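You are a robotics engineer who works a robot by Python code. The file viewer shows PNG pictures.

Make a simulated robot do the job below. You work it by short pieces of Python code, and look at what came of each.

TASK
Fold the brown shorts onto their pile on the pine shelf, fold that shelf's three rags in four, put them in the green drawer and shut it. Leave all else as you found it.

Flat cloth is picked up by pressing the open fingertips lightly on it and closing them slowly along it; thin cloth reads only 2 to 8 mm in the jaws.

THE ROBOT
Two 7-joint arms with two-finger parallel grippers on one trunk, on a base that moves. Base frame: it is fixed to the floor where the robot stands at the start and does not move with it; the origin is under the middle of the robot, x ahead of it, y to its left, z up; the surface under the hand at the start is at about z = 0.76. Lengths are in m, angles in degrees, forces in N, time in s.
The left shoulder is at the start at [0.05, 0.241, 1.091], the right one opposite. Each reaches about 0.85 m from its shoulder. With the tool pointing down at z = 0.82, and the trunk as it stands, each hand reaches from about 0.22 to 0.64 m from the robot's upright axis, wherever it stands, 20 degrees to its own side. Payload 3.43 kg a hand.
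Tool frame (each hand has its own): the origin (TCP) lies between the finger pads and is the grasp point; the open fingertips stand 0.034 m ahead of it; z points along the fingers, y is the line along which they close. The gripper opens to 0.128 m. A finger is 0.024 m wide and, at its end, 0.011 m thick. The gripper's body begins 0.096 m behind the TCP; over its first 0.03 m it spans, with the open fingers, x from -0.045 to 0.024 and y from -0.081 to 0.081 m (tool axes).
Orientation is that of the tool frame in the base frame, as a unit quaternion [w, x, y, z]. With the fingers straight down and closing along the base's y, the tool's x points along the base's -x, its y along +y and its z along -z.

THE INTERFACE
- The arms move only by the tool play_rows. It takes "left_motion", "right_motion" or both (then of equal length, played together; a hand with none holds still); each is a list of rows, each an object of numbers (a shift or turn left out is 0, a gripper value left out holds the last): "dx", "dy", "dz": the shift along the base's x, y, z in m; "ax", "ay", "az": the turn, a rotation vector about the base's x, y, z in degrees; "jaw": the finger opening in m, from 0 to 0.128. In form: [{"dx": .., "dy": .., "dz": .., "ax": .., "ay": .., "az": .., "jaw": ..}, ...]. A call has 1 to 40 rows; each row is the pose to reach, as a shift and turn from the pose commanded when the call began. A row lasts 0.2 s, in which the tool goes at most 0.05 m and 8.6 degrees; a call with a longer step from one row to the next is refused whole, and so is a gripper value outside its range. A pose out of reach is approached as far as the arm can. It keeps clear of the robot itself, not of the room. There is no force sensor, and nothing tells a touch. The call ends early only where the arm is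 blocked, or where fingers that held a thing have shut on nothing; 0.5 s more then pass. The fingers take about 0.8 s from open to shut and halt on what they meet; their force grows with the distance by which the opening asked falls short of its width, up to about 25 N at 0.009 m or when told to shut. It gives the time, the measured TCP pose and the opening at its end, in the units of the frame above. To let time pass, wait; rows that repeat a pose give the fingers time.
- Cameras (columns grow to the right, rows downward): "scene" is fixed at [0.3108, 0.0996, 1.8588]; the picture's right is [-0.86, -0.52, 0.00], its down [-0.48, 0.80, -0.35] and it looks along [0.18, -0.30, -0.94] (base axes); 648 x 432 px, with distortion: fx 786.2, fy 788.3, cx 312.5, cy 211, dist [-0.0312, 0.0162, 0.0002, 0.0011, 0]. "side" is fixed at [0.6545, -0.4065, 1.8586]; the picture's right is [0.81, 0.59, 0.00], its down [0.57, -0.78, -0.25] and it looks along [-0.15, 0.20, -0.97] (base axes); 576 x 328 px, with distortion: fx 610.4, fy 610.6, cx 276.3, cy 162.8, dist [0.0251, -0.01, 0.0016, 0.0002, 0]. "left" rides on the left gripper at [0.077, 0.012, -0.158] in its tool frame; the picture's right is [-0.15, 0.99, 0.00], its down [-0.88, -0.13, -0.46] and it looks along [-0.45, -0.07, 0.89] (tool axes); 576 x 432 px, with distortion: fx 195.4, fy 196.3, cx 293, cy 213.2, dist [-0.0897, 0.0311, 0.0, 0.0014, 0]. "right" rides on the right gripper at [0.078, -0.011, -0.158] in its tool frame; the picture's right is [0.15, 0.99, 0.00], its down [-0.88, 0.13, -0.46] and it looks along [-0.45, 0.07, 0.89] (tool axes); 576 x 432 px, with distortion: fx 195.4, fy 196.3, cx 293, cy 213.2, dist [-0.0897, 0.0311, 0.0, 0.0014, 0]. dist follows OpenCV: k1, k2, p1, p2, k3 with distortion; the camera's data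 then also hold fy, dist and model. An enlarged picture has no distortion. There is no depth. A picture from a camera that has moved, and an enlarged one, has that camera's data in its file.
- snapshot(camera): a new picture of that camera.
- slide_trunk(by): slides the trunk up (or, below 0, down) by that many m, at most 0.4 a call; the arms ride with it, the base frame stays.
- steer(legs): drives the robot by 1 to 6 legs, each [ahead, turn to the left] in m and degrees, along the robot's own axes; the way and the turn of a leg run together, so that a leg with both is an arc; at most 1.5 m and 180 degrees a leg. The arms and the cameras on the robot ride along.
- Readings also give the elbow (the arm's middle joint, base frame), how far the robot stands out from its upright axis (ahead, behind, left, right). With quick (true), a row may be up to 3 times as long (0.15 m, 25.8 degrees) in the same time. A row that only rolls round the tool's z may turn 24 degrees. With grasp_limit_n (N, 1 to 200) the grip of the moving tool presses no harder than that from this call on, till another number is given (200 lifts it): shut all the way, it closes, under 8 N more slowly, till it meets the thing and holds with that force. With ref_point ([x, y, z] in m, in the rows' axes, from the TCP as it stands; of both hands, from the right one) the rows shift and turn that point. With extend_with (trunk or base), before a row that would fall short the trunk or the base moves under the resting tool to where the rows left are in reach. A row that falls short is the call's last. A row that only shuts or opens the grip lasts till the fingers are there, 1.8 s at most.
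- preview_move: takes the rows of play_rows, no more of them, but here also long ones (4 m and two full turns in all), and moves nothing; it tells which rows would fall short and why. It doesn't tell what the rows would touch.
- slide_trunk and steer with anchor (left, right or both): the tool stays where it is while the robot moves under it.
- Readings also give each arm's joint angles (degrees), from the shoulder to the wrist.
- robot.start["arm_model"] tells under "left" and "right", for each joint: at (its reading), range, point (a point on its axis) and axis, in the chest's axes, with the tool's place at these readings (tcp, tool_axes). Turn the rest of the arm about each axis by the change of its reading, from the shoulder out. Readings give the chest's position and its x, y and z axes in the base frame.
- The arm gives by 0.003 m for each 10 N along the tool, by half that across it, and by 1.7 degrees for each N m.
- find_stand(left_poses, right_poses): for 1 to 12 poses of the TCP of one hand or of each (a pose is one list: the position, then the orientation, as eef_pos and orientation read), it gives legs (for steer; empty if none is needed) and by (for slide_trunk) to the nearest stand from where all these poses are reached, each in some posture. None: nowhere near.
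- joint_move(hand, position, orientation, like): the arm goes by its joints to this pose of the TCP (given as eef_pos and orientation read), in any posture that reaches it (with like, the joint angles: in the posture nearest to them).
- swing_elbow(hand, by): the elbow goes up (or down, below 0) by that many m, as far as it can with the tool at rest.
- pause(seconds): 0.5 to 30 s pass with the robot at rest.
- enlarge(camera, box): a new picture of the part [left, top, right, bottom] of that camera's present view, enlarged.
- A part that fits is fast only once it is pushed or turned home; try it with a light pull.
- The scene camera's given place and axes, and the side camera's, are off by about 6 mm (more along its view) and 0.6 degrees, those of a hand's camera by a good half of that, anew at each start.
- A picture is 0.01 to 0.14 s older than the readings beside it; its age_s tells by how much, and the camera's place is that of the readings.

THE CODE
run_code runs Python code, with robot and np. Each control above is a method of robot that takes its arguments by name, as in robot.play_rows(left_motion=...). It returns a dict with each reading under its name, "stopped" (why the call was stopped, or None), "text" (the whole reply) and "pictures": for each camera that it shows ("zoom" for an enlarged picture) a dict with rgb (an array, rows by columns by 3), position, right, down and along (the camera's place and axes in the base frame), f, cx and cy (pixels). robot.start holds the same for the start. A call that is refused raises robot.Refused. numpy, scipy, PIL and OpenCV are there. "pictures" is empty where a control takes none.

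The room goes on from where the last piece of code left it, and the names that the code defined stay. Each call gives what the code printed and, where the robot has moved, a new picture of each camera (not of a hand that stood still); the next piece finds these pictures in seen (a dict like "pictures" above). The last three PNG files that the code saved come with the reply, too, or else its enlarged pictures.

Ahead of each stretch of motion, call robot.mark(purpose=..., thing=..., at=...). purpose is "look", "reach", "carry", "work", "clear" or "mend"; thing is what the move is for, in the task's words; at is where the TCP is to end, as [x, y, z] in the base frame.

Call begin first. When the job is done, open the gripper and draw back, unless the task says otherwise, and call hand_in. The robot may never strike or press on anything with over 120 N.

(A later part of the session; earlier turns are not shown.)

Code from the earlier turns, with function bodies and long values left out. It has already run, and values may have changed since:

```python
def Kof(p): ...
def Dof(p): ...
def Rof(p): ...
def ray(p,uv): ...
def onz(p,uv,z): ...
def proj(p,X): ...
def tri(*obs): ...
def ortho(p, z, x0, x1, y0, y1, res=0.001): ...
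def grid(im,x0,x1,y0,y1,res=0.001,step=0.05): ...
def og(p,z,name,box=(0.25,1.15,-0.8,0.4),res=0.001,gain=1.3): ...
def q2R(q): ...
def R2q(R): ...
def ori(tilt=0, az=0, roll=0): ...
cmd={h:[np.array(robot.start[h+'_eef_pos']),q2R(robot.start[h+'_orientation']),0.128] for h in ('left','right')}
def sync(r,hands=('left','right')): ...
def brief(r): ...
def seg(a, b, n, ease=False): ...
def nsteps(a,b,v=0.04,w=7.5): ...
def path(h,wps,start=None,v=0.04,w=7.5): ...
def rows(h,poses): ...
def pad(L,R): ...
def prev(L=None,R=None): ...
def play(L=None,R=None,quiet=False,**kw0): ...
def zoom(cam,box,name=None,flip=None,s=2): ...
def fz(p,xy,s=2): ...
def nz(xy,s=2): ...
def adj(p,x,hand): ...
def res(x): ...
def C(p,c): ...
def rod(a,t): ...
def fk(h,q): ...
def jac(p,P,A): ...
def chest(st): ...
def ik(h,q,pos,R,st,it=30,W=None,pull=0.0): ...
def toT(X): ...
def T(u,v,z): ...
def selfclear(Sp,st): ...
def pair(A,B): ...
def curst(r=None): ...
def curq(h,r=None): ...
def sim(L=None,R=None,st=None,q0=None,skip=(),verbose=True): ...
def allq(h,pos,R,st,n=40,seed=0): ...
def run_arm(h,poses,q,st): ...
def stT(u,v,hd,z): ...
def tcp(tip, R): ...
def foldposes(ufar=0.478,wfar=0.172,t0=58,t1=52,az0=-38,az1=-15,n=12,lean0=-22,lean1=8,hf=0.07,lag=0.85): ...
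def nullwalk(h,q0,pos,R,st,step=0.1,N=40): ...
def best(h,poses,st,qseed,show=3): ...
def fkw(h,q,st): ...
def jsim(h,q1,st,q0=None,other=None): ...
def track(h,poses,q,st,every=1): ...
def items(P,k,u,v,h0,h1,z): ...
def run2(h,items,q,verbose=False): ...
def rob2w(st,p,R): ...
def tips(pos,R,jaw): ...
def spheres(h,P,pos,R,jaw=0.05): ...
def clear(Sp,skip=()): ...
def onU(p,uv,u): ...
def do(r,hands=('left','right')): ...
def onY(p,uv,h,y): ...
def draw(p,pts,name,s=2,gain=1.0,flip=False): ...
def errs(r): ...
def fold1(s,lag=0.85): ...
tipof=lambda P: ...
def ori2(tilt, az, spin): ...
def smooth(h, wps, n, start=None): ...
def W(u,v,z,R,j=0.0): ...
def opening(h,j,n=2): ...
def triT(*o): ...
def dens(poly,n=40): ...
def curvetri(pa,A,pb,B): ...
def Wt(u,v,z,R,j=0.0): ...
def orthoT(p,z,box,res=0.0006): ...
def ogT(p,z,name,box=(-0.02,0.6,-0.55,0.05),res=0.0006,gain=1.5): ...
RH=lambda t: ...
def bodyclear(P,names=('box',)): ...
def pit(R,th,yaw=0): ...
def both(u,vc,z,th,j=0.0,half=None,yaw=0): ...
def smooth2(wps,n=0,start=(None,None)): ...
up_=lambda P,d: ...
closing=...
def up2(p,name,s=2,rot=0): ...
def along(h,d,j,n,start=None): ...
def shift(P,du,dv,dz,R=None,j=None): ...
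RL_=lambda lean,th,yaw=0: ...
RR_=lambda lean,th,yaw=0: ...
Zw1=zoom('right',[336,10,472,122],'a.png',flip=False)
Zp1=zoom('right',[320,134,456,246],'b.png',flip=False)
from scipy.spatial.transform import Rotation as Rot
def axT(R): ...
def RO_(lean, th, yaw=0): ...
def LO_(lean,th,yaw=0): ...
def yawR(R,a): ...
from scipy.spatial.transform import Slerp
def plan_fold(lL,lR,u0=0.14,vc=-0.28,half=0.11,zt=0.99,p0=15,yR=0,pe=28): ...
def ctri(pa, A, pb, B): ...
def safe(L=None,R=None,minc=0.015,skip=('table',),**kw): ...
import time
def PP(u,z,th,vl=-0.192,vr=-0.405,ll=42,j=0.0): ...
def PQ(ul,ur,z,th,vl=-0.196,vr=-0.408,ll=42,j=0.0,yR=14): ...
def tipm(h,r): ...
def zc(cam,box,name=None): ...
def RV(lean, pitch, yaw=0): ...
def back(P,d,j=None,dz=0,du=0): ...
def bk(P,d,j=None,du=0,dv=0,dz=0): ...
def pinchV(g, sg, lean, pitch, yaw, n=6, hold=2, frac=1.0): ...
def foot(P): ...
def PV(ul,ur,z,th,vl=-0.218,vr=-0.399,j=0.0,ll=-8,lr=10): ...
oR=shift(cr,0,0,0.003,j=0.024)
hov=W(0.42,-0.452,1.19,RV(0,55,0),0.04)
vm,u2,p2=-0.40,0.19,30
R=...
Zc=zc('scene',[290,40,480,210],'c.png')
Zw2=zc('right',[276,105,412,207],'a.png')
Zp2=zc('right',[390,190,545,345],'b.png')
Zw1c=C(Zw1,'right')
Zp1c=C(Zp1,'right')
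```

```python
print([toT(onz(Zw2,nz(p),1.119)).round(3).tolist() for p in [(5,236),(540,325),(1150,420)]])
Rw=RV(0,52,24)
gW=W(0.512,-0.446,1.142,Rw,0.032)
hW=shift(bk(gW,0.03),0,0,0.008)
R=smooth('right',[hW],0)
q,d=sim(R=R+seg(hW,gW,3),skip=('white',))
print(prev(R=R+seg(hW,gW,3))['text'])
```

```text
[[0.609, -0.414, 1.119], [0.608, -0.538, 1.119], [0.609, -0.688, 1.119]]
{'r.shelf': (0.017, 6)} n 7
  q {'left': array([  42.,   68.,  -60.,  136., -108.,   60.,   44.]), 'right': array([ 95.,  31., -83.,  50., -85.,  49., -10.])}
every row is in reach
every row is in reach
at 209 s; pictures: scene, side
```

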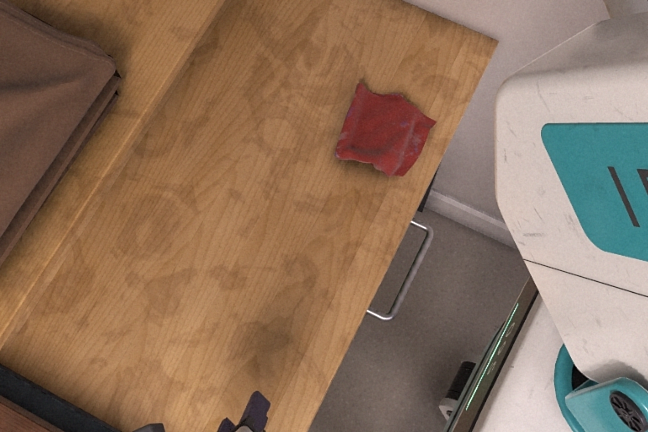

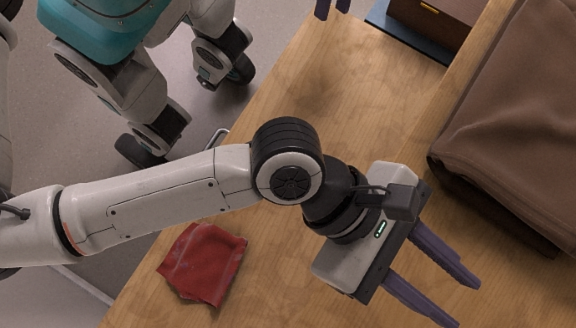

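```python
Rw=RV(0,44,26)
gW=W(0.514,-0.445,1.141,Rw,0.032)
hW=shift(bk(gW,0.036),0,0,0.004)
R=smooth('right',[hW],0)
q,d=sim(R=R+seg(hW,gW,3),skip=('white',))
r=play(R=R)
Zw3=zc('right',[240,110,400,240],'a.png')
```

```text
{'r.shelf': (0.018, 7)} n 8
  q {'left': array([  42.,   68.,  -60.,  136., -108.,   60.,   44.]), 'right': array([ 98.,  20., -81.,  29., -81.,  61., -22.])}
t 211.2 stopped None base [0.092, -0.0794, 1.5] chest [0.0889, -0.0802, 1.2259] out [0.8, 0.28, 0.59, 0.42]
  left [0.4203, 0.0704, 0.9303] z_t [ 0.17 -0.5  -0.85] gap 0.0406 elbow [0.223, 0.444, 1.133] q [42.0, 67.5, -60.3, 136.0, -107.6, 59.8, 44.5]
  right [0.8546, -0.292, 1.1967] z_t [ 0.6   0.35 -0.72] gap 0.0318 elbow [0.43, -0.431, 1.282] q [100.6, 26.1, -80.1, 39.7, -83.4, 64.0, -16.2]
at 211 s; pictures: scene, right, side, a.png
```

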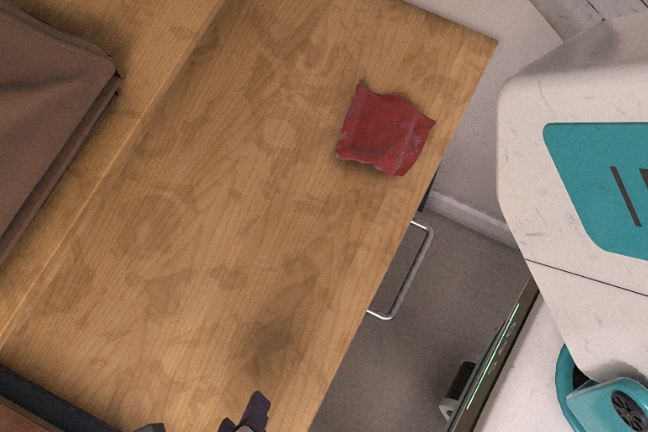

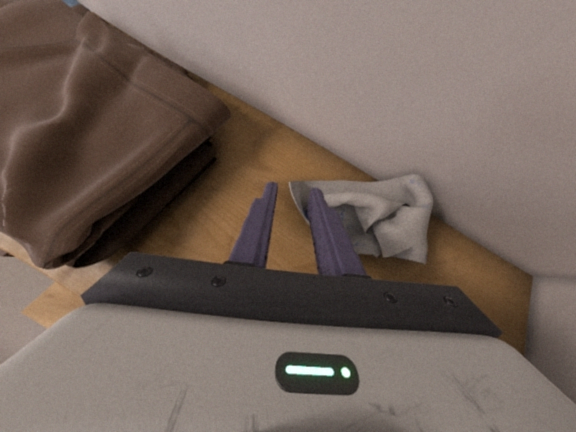

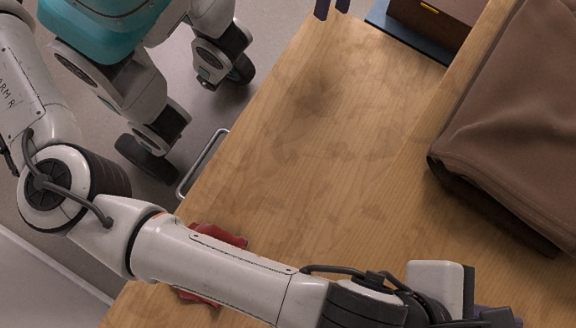

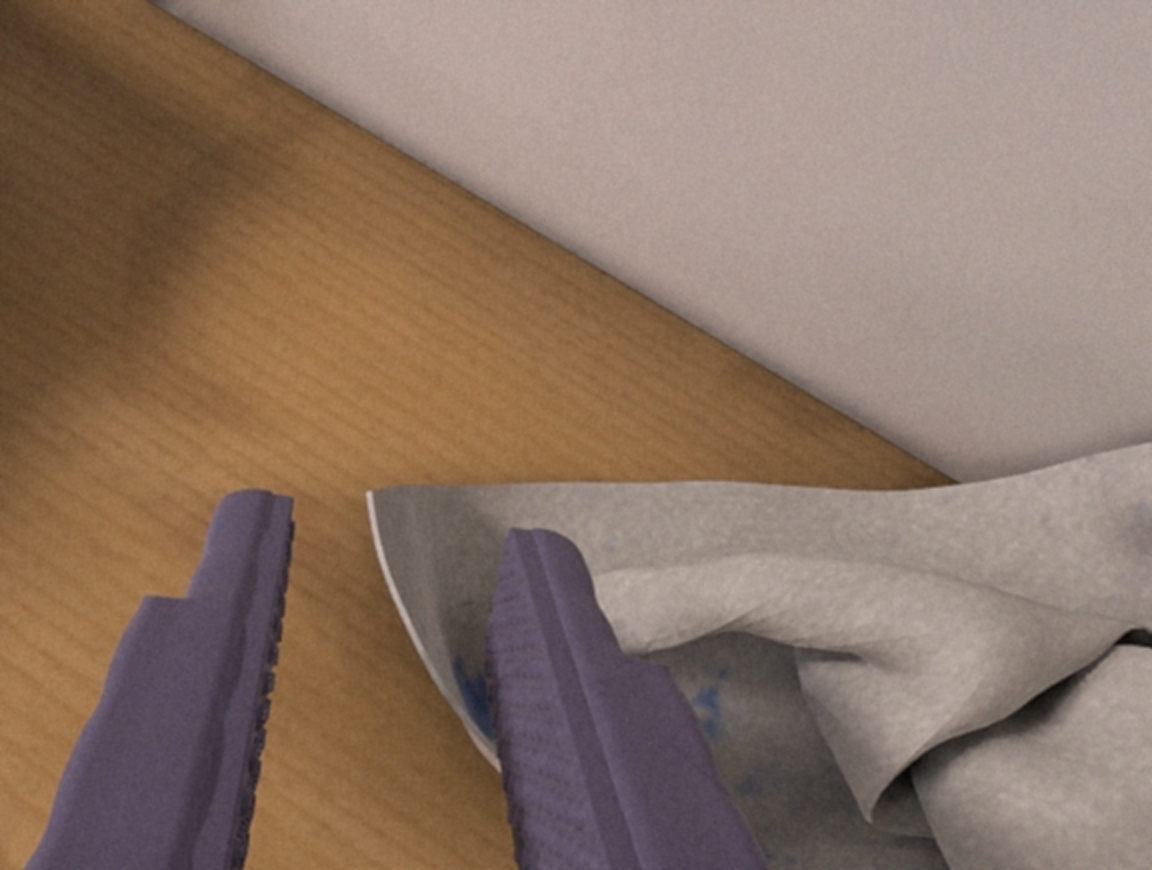

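```python
print(triT((Zw2,nz((92,457))),(Zw1c,nz((203,130))),(Zw3,nz((370,492)))),triT((Zw1c,nz((203,130))),(Zw3,nz((370,492)))),triT((Zw2,nz((92,457))),(Zw3,nz((370,492)))))
e1=ctri(Zw3,[(378,545),(400,605),(440,680),(490,755)],Zw1c,[(203,130),(196,200),(188,300),(190,400),(205,500),(240,610),(285,695)])
e2=ctri(Zw3,[(400,486),(470,484),(560,482)],Zw1c,[(203,130),(203,95),(193,72),(215,62),(300,60),(430,70),(580,110)])
```

```text
(array([ 0.5165, -0.4393,  1.1515]), array([0.0008, 0.0023, 0.0017])) (array([ 0.5163, -0.4388,  1.1524]), array([0.0019, 0.0019])) (array([ 0.5135, -0.4399,  1.1539]), array([0., 0.]))
(378, 545) [ 0.506 -0.447  1.153] 0.0
(400, 605) [ 0.499 -0.456  1.151] 0.0
(440, 680) [ 0.492 -0.469  1.149] 0.0
(490, 755) [ 0.484 -0.484  1.151] 0.0
(400, 486) [ 0.522 -0.442  1.147] 0.0007
(470, 484) [ 0.538 -0.451  1.13 ] 0.0
(560, 482) [ 0.56  -0.466  1.11 ] 0.0
at 211 s; pictures: none, as the robot has not moved
```

```python
Rw=RV(0,44,36)
gW=W(0.5125,-0.4445,1.1435,Rw,0.028)
R=seg(tuple(cmd['right']),gW,4,True)
q,d=sim(R=R,skip=('white',))
assert d['r.err'][0]>-0.002 and d['r.wallR'][0]>0.03
r=play(R=R)
Zw4=zc('right',[250,140,370,240],'a.png')
```

```text
{'r.err': (-0.009, 3), 'r.lim': (5.518, 2), 'r.shelf': (0.02, 3)} n 4
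  q {'left': array([  42.,   68.,  -60.,  136., -108.,   60.,   44.]), 'right': array([ 99.,  12., -74.,   8., -76.,  69., -45.])}
Traceback (most recent call last):
  File "code140", line 5, in <module>
    assert d['r.err'][0]>-0.002 and d['r.wallR'][0]>0.03
           ^^^^^^^^^^^^^^^^^^^^^^^^^^^^^^^^^^^^^^^^^^^^^
AssertionError
at 211 s; pictures: none, as the robot has not moved
```

```python
Rw=RV(0,51,32)
gW=W(0.513,-0.4445,1.144,Rw,0.028)
R=seg(tuple(cmd['right']),gW,4,True)
q,d=sim(R=R,skip=('white',))
assert d['r.err'][0]>-0.002 and d['r.wallR'][0]>0.03
r=play(R=R)
Zw4=zc('right',[250,140,370,240],'a.png')
```

```text
{'r.shelf': (0.02, 3)} n 4
  q {'left': array([  42.,   68.,  -60.,  136., -108.,   60.,   44.]), 'right': array([ 94.,  26., -75.,  37., -78.,  57., -29.])}
t 212.3 stopped None base [0.092, -0.0794, 1.5] chest [0.0891, -0.0802, 1.2259] out [0.82, 0.28, 0.59, 0.42]
  left [0.4204, 0.0706, 0.9302] z_t [ 0.17 -0.5  -0.85] gap 0.0406 elbow [0.223, 0.444, 1.133] q [42.0, 67.5, -60.3, 136.0, -107.6, 59.8, 44.5]
  right [0.8744, -0.2826, 1.1667] z_t [ 0.62  0.46 -0.63] gap 0.0287 elbow [0.435, -0.428, 1.253] q [94.3, 25.4, -75.0, 35.8, -78.6, 57.2, -29.6]
at 212 s; pictures: scene, right, side, a.png
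```

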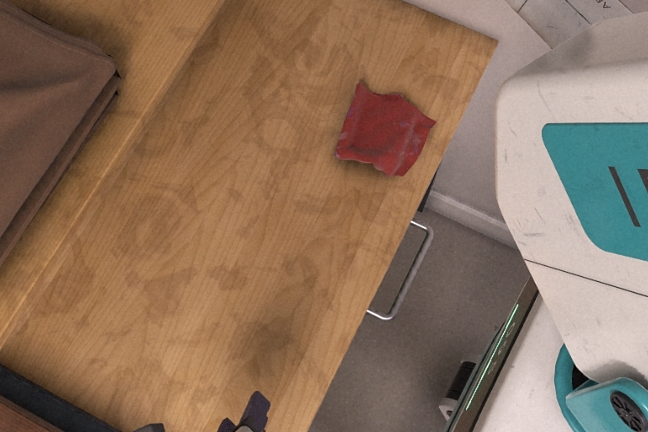

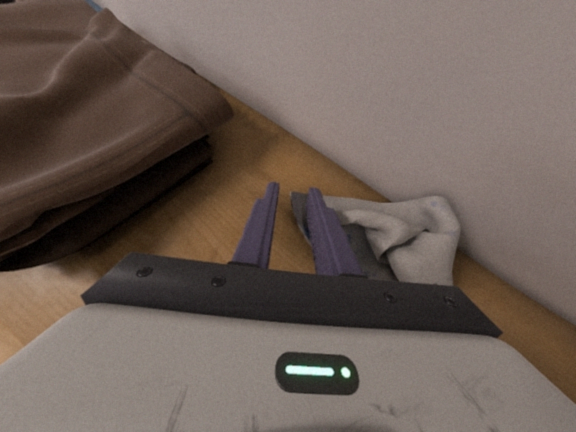

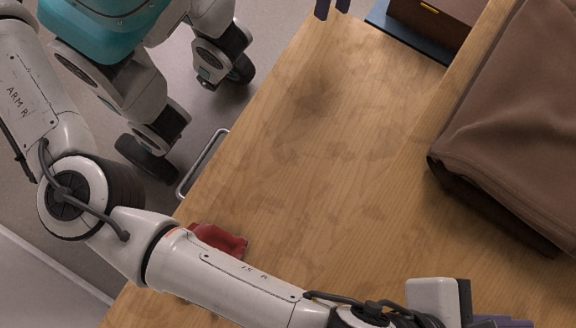

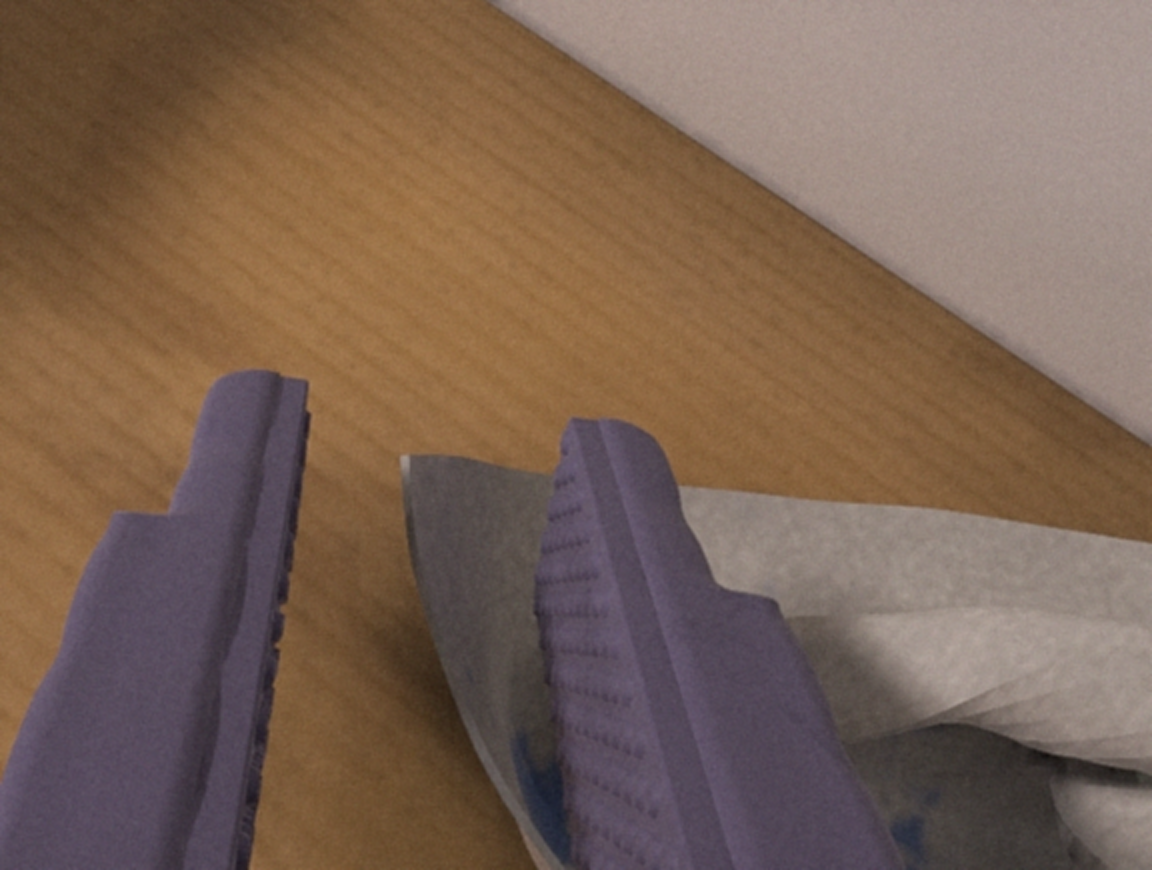

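```python
r=play(R=closing('right',n=3,hold=1,dz=0))
Zw5=zc('right',[250,140,370,240],'a.png')
cr=tuple(cmd['right'])
for ln,pt,yw in [(-30,12,15),(-20,15,20),(-35,10,30)]:
    hr=W(0.16,-0.37,1.10,RO_(ln,pt,yw))
    sr=Slerp([0,1],Rot.concatenate([cr[1],hr[1]]))
    R=smooth('right',[W(0.48,-0.45,1.19,sr(0.06)),W(0.37,-0.445,1.245,sr(0.3)),W(0.25,-0.41,1.235,sr(0.6)),W(0.18,-0.38,1.17,sr(0.85)),hr],0)
    q,d=sim(R=R,skip=('white',))
```

```text
t 218.4 stopped None base [0.092, -0.0794, 1.5] chest [0.0889, -0.0802, 1.2259] out [0.82, 0.28, 0.59, 0.42]
  left [0.4203, 0.0706, 0.9302] z_t [ 0.17 -0.5  -0.85] gap 0.0406 elbow [0.223, 0.444, 1.133] q [42.0, 67.5, -60.3, 136.0, -107.6, 59.8, 44.5]
  right [0.8744, -0.2826, 1.1668] z_t [ 0.62  0.46 -0.63] gap 0.0021 elbow [0.435, -0.428, 1.253] q [94.3, 25.4, -75.0, 35.8, -78.6, 57.2, -29.6]
{'r.lim': (4.126, 16)} n 18
  q {'left': array([  42.,   68.,  -60.,  136., -108.,   60.,   44.]), 'right': array([113.,  21., -95., 110., -90., 110., 159.])}
{} n 17
  q {'left': array([  42.,   68.,  -60.,  136., -108.,   60.,   44.]), 'right': array([115.,  32., -93., 117., -89., 100., 152.])}
{'r.lim': (5.886, 14)} n 16
  q {'left': array([  42.,   68.,  -60.,  136., -108.,   60.,   44.]), 'right': array([114.,  22., -96., 117., -95., 109., 149.])}
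at 218 s; pictures: scene, right, side, a.png
```

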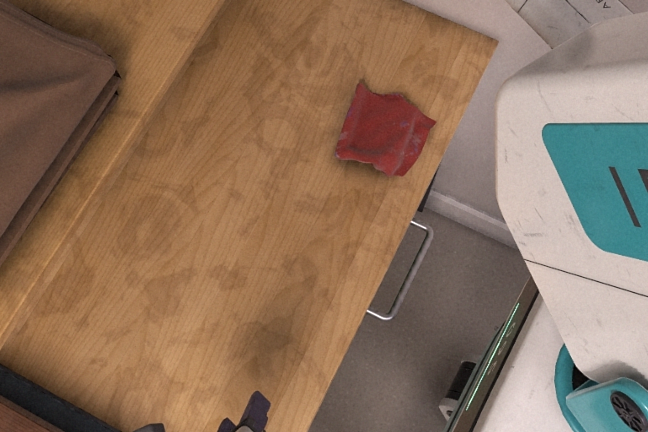

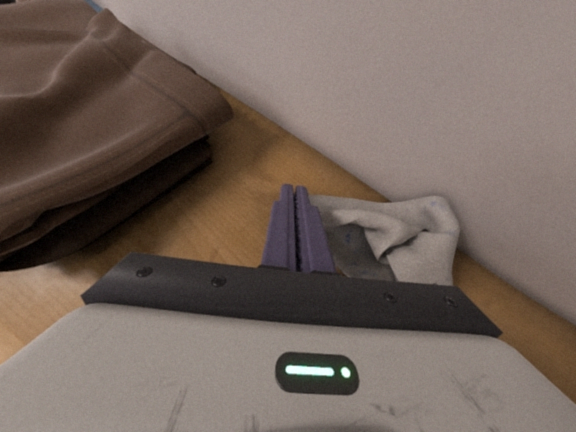

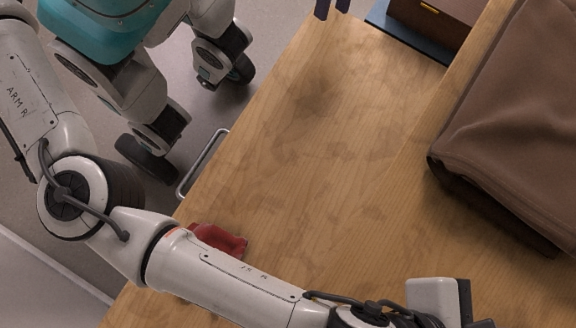

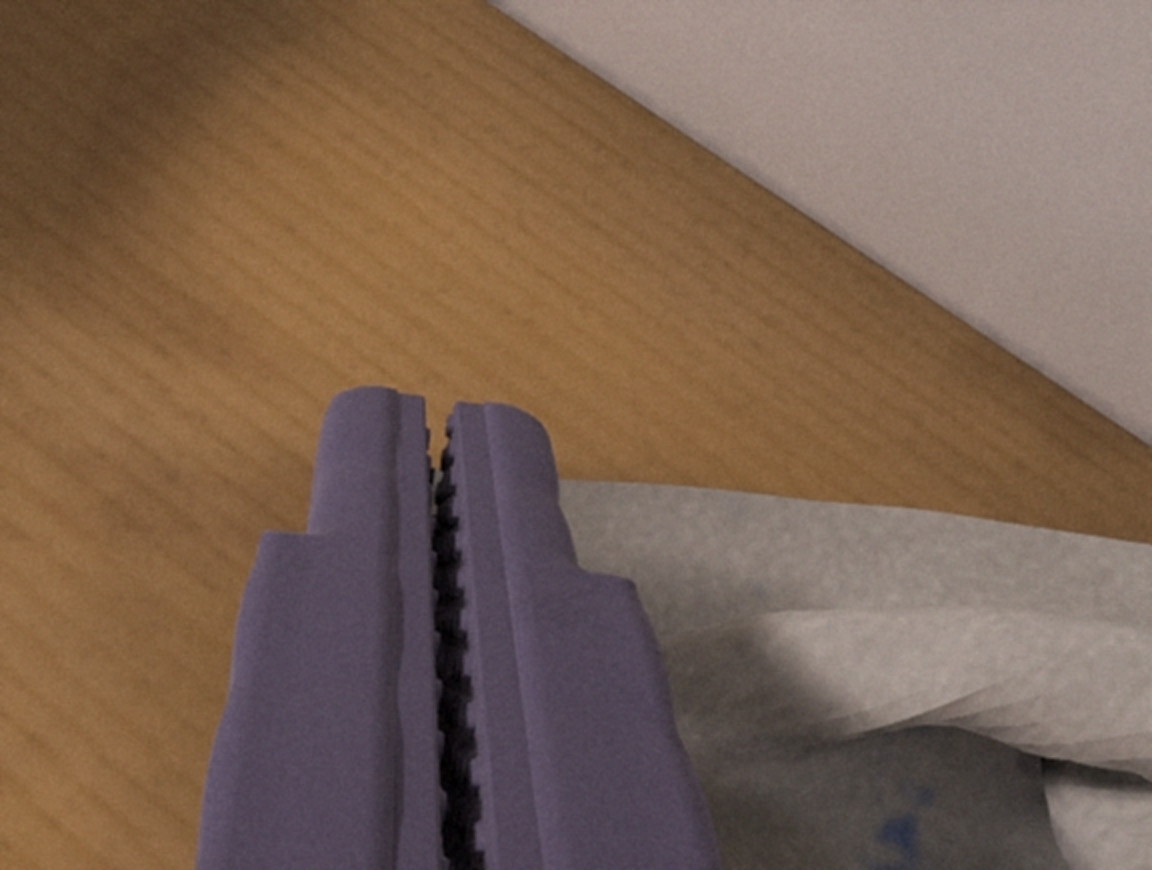

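```python
cr=tuple(cmd['right']); print(toT(tipof(cr)).round(4),cr[2])
hr=W(0.16,-0.365,1.10,RO_(-27,13,20))
sr=Slerp([0,1],Rot.concatenate([cr[1],hr[1]]))
R=smooth('right',[W(0.485,-0.45,1.19,sr(0.06)),W(0.38,-0.45,1.25,sr(0.3)),W(0.25,-0.42,1.24,sr(0.6)),W(0.18,-0.385,1.17,sr(0.85)),hr],20)
pl=W(0.13,-0.20,0.935,RL_(70,0,0),0.04)
L=smooth('left',[pl],20)
q=safe(L=L,R=R,skip=('table','white'),minc=0.018)
robot.mark(purpose='carry',thing='white rag',at=[float(x) for x in hr[0]])
r=play(L=L,R=R)
time.sleep(1.5)
Za=zc('left',[190,20,400,260],'a.png')
Ze=zc('side',[190,80,390,260],'b.png')
Zc=zc('scene',[200,80,400,280],'c.png')
```

```text
[ 0.513  -0.4445  1.144 ] 0.0
{'l.lim': (8.119, 0), 'r.lim': (8.717, 17), 'r.shelf': (0.047, 0), 'r.white': (-0.003, 0)} n 20
  q {'left': array([ 31.,  50., -52., 106., -62.,  45., -73.]), 'right': array([115.,  25., -95., 114., -90., 106., 155.])}
t 223.0 stopped None base [0.092, -0.0794, 1.5] chest [0.0887, -0.0802, 1.2264] out [0.46, 0.28, 0.54, 0.41]
  left [0.4916, -0.0197, 0.9486] z_t [ 0.07 -0.94 -0.34] gap 0.0406 elbow [0.246, 0.395, 1.054] q [31.4, 50.6, -52.5, 106.6, -61.7, 44.9, -72.6]
  right [0.5249, -0.2024, 1.1311] z_t [ 0.37 -0.33 -0.87] gap 0.0018 elbow [0.398, -0.419, 1.378] q [122.1, 23.5, -102.5, 113.4, -85.9, 98.6, 154.5]
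at 226 s; pictures: scene, right, left, side, a.png, b.png, c.png
```

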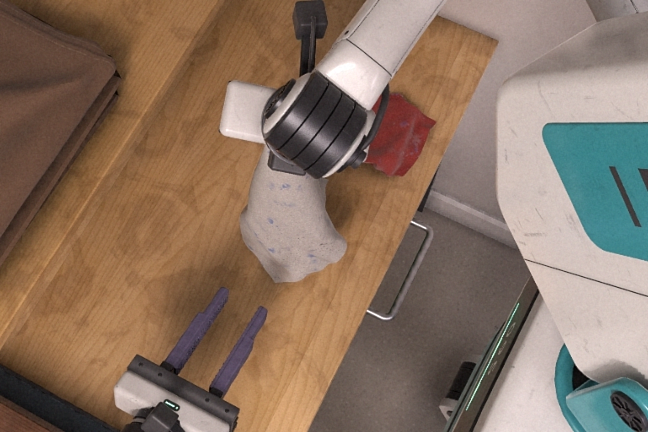

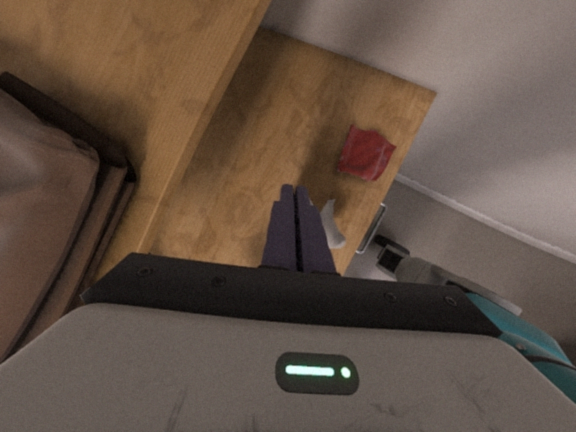

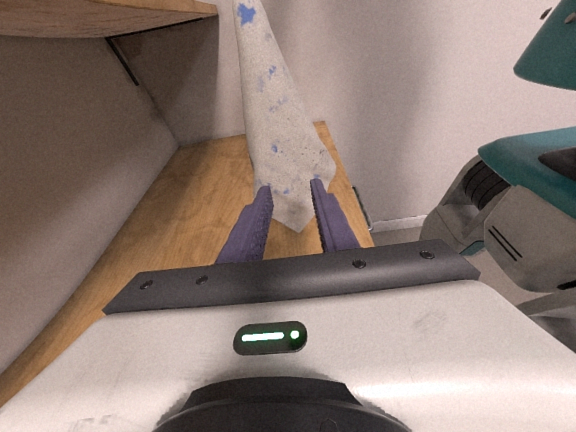

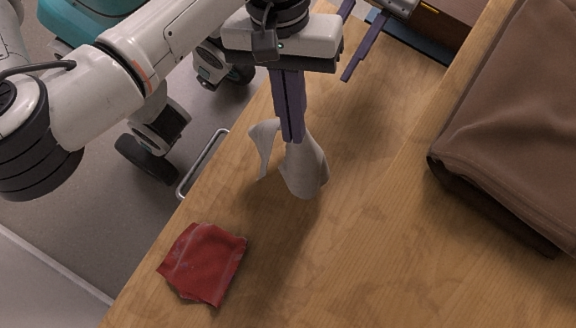

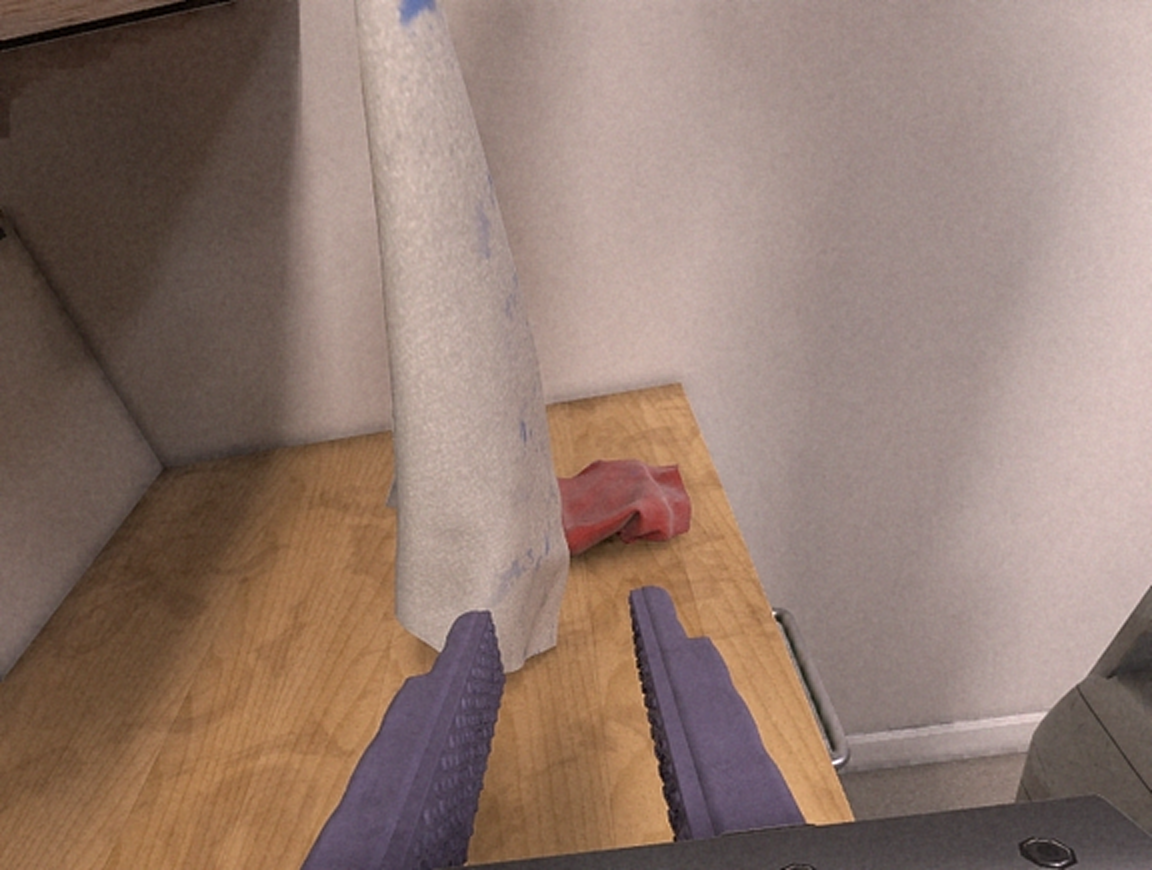

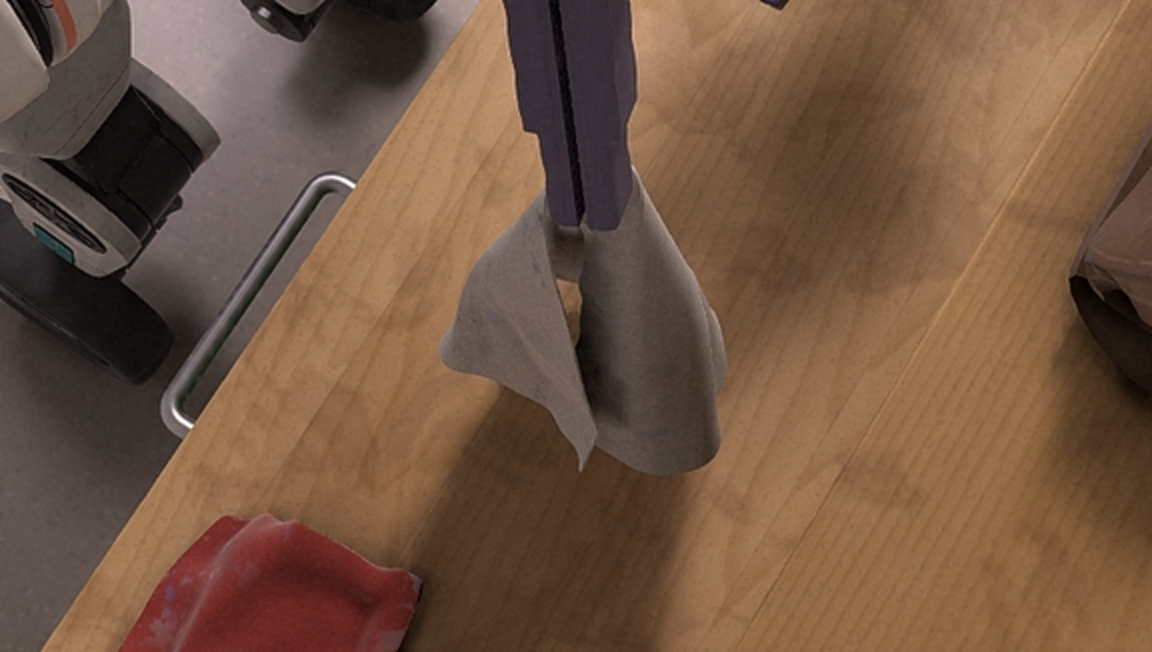

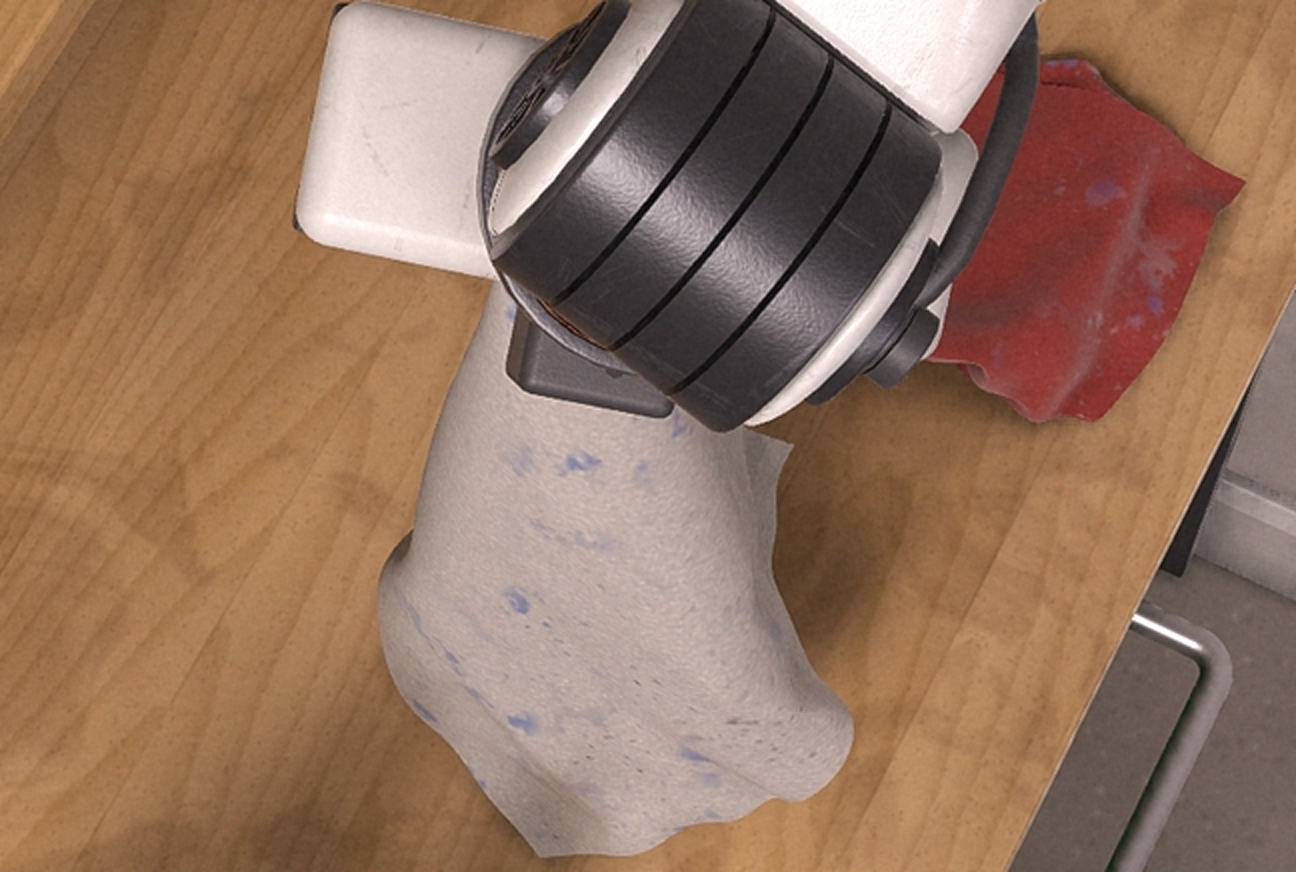

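```python
time.sleep(3.0)
Za=zc('left',[190,0,400,260],'a.png')
Ze=zc('side',[220,90,360,220],'b.png')
Zb=zc('right',[250,170,380,280],'c.png')
Zc=zc('scene',[200,130,400,300],'d.png')
```

```text
at 231 s; pictures: b.png, c.png, d.png
```

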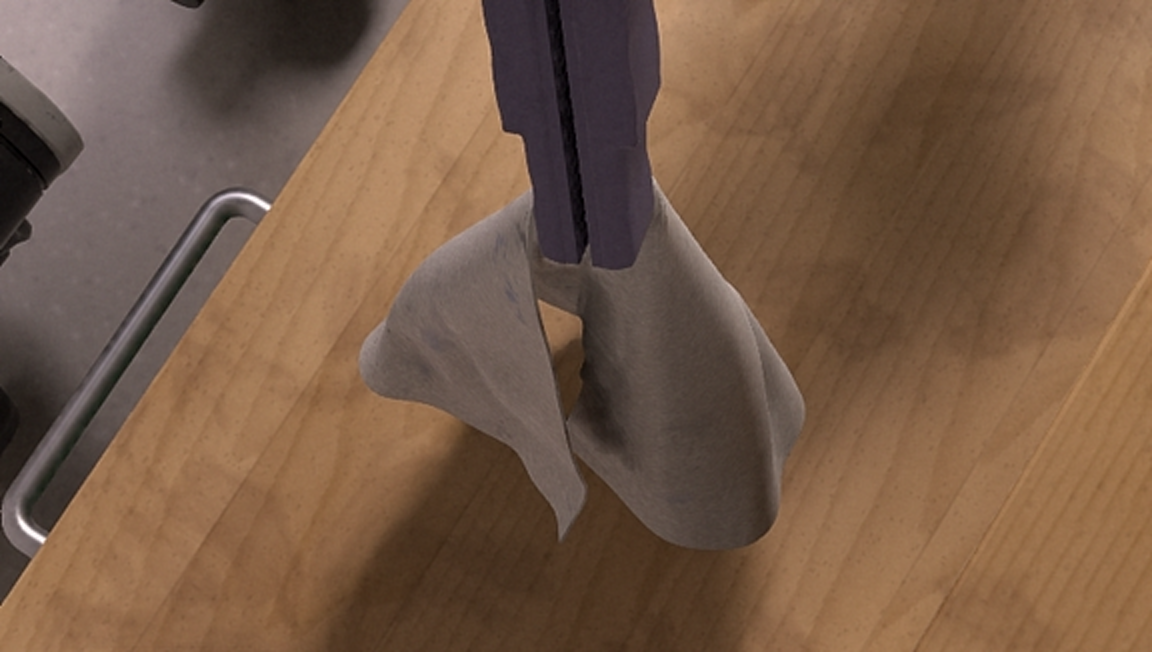

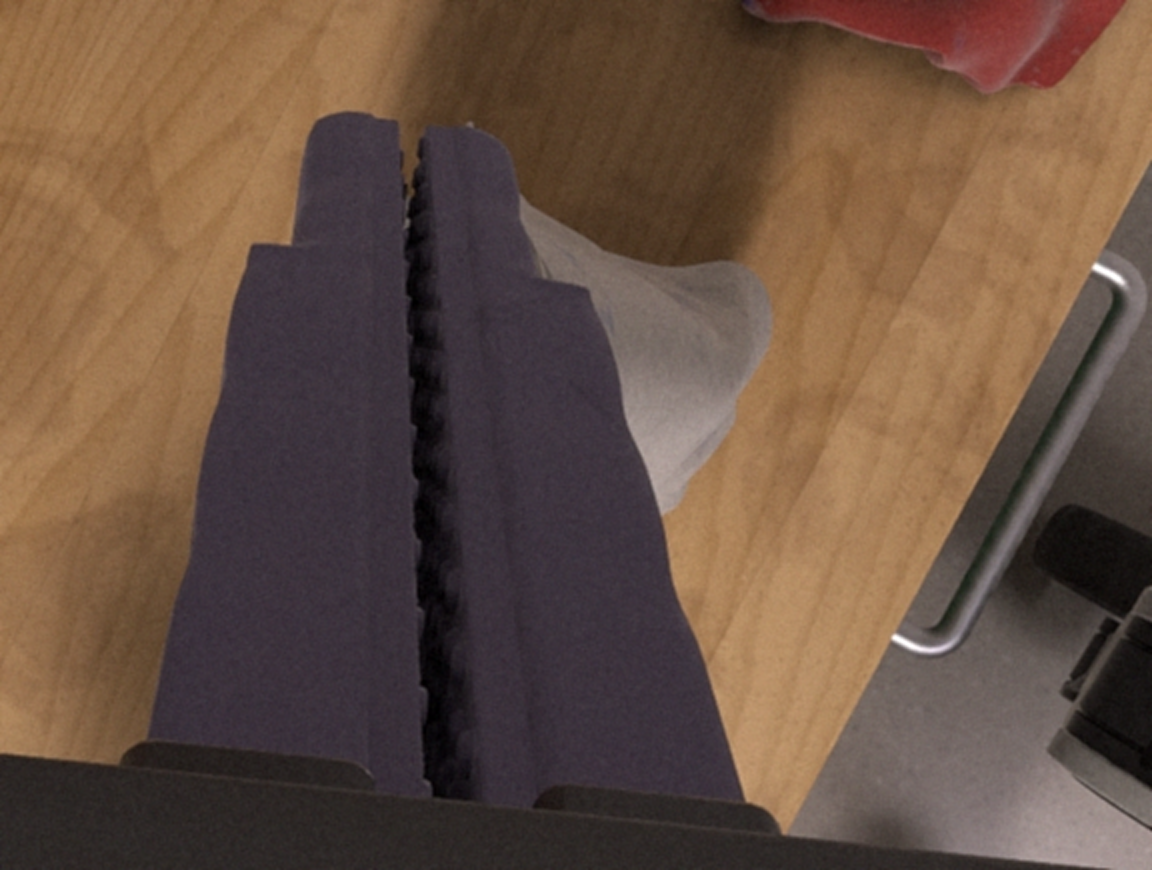

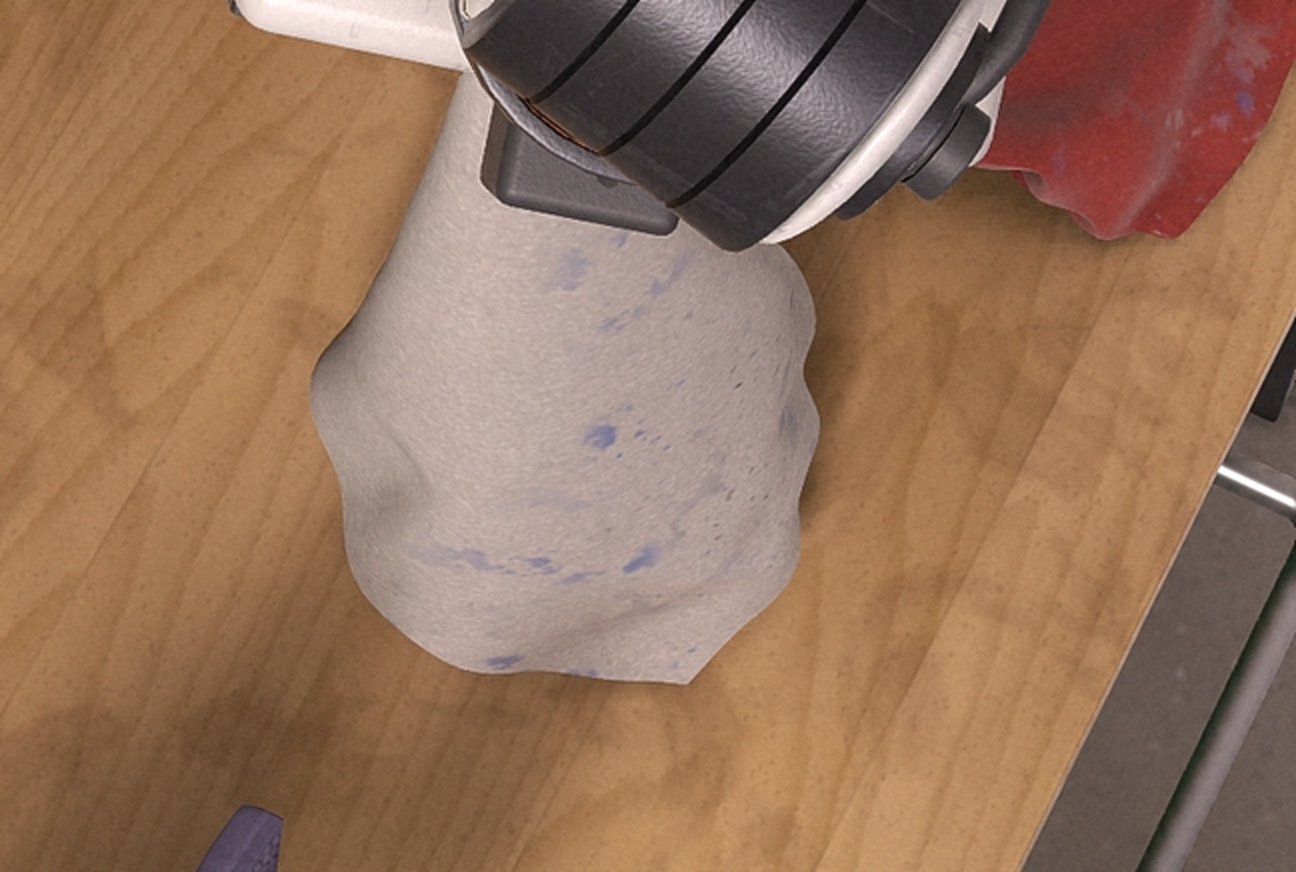

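```python
print('c1',triT((Ze,nz((560,541))),(Zb,nz((470,124)))))
o=ctri(Zb,[(525,200),(600,250),(680,266),(740,262)],Ze,[(560,541),(550,500),(515,450),(440,408),(385,398),(362,375),(362,350)])
for z in (0.79,0.80,0.82): print(toT(onz(Zc,nz((690,684)),z)).round(3))
Za=zc('left',[190,0,400,260],'a.png'); Zc=zc('scene',[200,130,400,300],'d.png')
```

```text
c1 (array([ 0.1817, -0.4017,  0.9253]), array([0.0083, 0.0083]))
(525, 200) [ 0.172 -0.392  0.852] 0.004
(600, 250) [ 0.146 -0.384  0.889] 0.0
(680, 266) [ 0.125 -0.389  0.911] 0.0001
(740, 262) [ 0.112 -0.395  0.925] 0.0
[ 0.102 -0.316  0.79 ]
[ 0.101 -0.313  0.8  ]
[ 0.098 -0.308  0.82 ]
at 235 s; pictures: a.png, d.png
```

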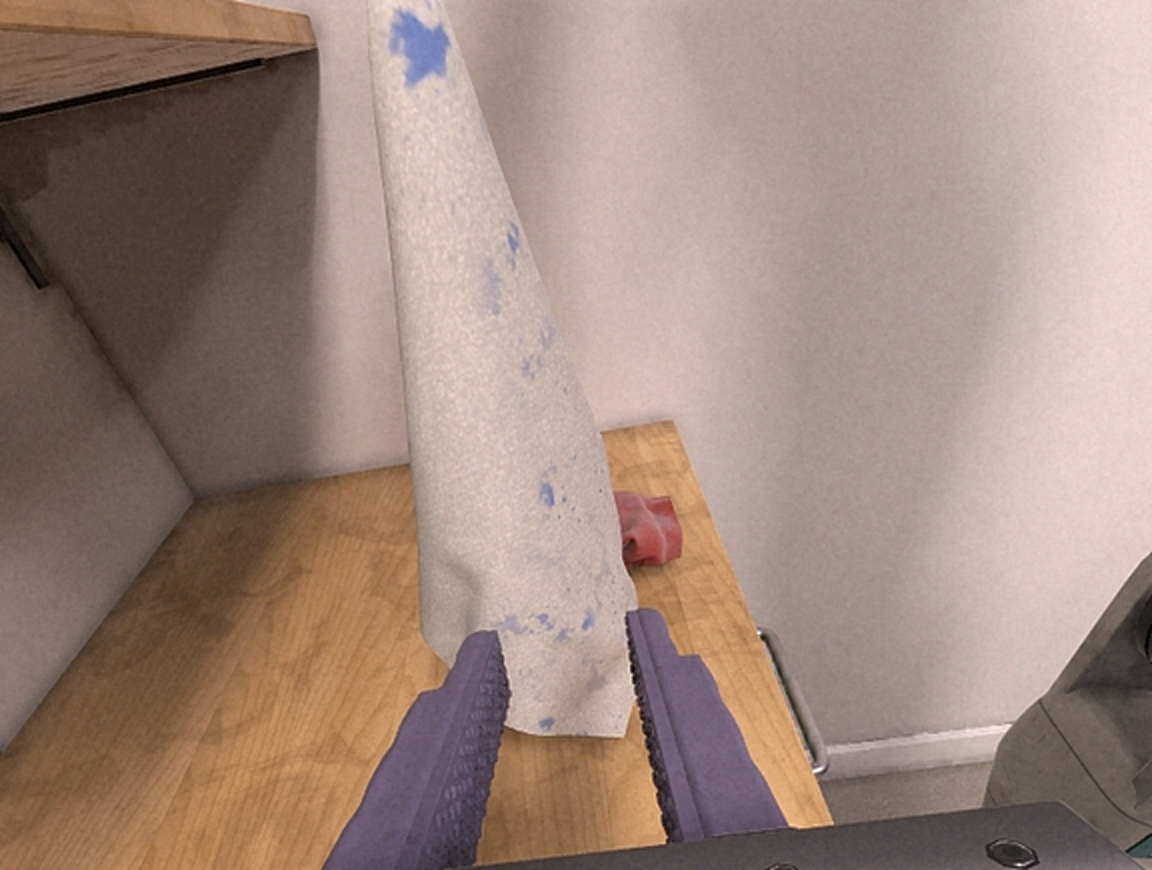

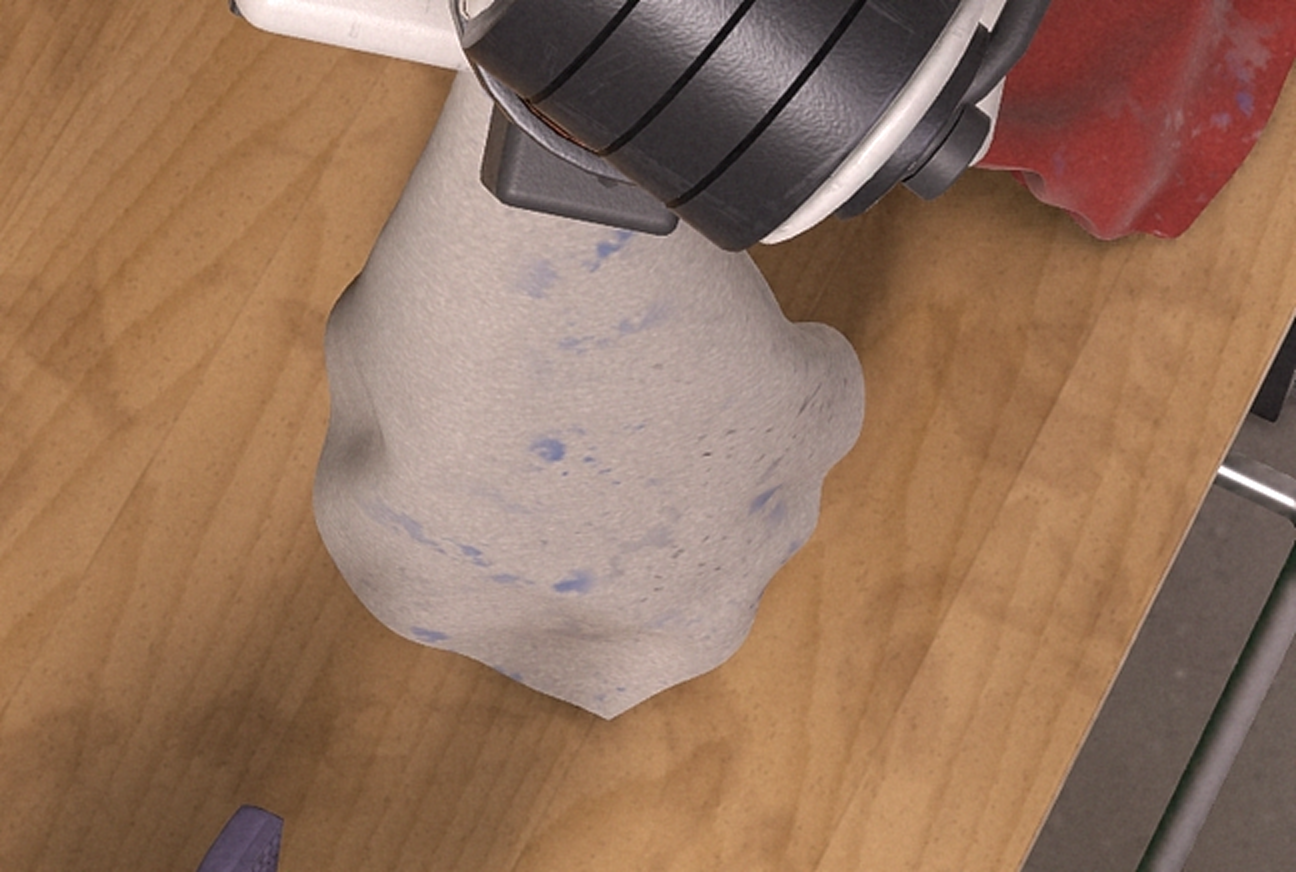

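```python
def onV(p,uv,v):
    o=np.array(p['position']); a=toT(onz(p,uv,o[2]-0.1)); o=toT(o); return o+(a-o)*(v-o[1])/(a[1]-o[1])
print(onV(Za,nz((625,737)),-0.305), onV(Za,nz((625,737)),-0.315))
cr=tuple(cmd['right'])
print(axT(cr[1]))
for dy in (115,130):
  for u,v in ((0.17,-0.32),(0.19,-0.33)):
    R1=yawR(cr[1],dy)
    hr=W(u,v,1.045,R1)
    R=smooth('right',[W(0.18,-0.345,1.08,yawR(cr[1],dy/2)),hr],0)
    L=smooth('left',[W(u-0.03,v+0.105,0.875,RL_(72,0,10),0.04)],len(R))
    print(dy,u,v); q,d=sim(L=L,R=R,skip=('white',))
```

```text
[ 0.1123 -0.305   0.7727] [ 0.1121 -0.315   0.761 ]
[[ 0.21 -0.87  0.44]
 [-0.92 -0.33 -0.22]
 [ 0.34 -0.36 -0.87]]
115 0.17 -0.32
{'l.box': (0.018, 18), 'r.wallR': (0.037, 16)} n 19
  q {'left': array([ 22.,  46., -53., 103., -64.,  32., -78.]), 'right': array([104.,  53., -97., 114., -74.,  62.,  14.])}
115 0.19 -0.33
{'l.box': (0.014, 18), 'r.wallR': (0.038, 16)} n 19
  q {'left': array([ 25.,  43., -54.,  99., -65.,  33., -77.]), 'right': array([103.,  53., -96., 110., -73.,  62.,  10.])}
130 0.17 -0.32
{'l.box': (0.018, 20), 'r.wallR': (0.035, 15)} n 21
  q {'left': array([ 22.,  46., -53., 103., -64.,  32., -78.]), 'right': array([101.,  51., -94., 106., -66.,  67.,  -7.])}
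130 0.19 -0.33
{'l.box': (0.014, 20), 'r.shelf': (0.041, 20), 'r.wallR': (0.036, 15)} n 21
  q {'left': array([ 25.,  43., -54.,  99., -65.,  33., -77.]), 'right': array([100.,  50., -94., 101., -65.,  69., -11.])}
at 235 s; pictures: none, as the robot has not moved
```

```python
dy=122; n=22
t0=toT(tipof(cr)); t1=np.array([0.17,-0.335,1.083])
R=[]
for i in range(1,n+1):
    s=i/n; e=0.55*s+0.45*(3*s*s-2*s**3); ez=max(0,(s-0.75)/0.25)
    p=t0+(t1-t0)*e; p[2]=t0[2]+(t1[2]-t0[2])*ez
    R.append(W(*p,yawR(cr[1],dy*e)))
L=smooth('left',[W(0.135,-0.20,0.90,RL_(72,0,10),0.04)],n)
q=safe(L=L,R=R,skip=('table','white'))
robot.mark(purpose='work',thing='white rag',at=[float(x) for x in R[-1][0]])
r=play(L=L,R=R)
time.sleep(2.0)
Za=zc('left',[190,40,400,270],'a.png')
Ze=zc('side',[240,60,400,200],'b.png')
Zc=zc('scene',[180,130,380,320],'c.png')
```

```text
{'l.box': (0.036, 21), 'r.wallR': (0.03, 16)} n 22
  q {'left': array([ 22.,  51., -52., 108., -63.,  32., -76.]), 'right': array([105.,  54., -91., 109., -66.,  70.,   2.])}
t 240.1 stopped None base [0.092, -0.0794, 1.5] chest [0.0888, -0.0803, 1.226] out [0.51, 0.28, 0.55, 0.54]
  left [0.4912, -0.0199, 0.9123] z_t [ 0.24 -0.92 -0.31] gap 0.0406 elbow [0.216, 0.396, 1.039] q [22.3, 51.2, -52.3, 108.7, -64.0, 31.5, -74.5]
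  right [0.5429, -0.2001, 1.1141] z_t [ 0.08  0.49 -0.87] gap 0.0018 elbow [0.345, -0.553, 1.272] q [103.1, 53.8, -89.2, 108.3, -66.8, 71.1, 2.3]
at 241 s; pictures: scene, right, left, side, a.png, b.png, c.png
```

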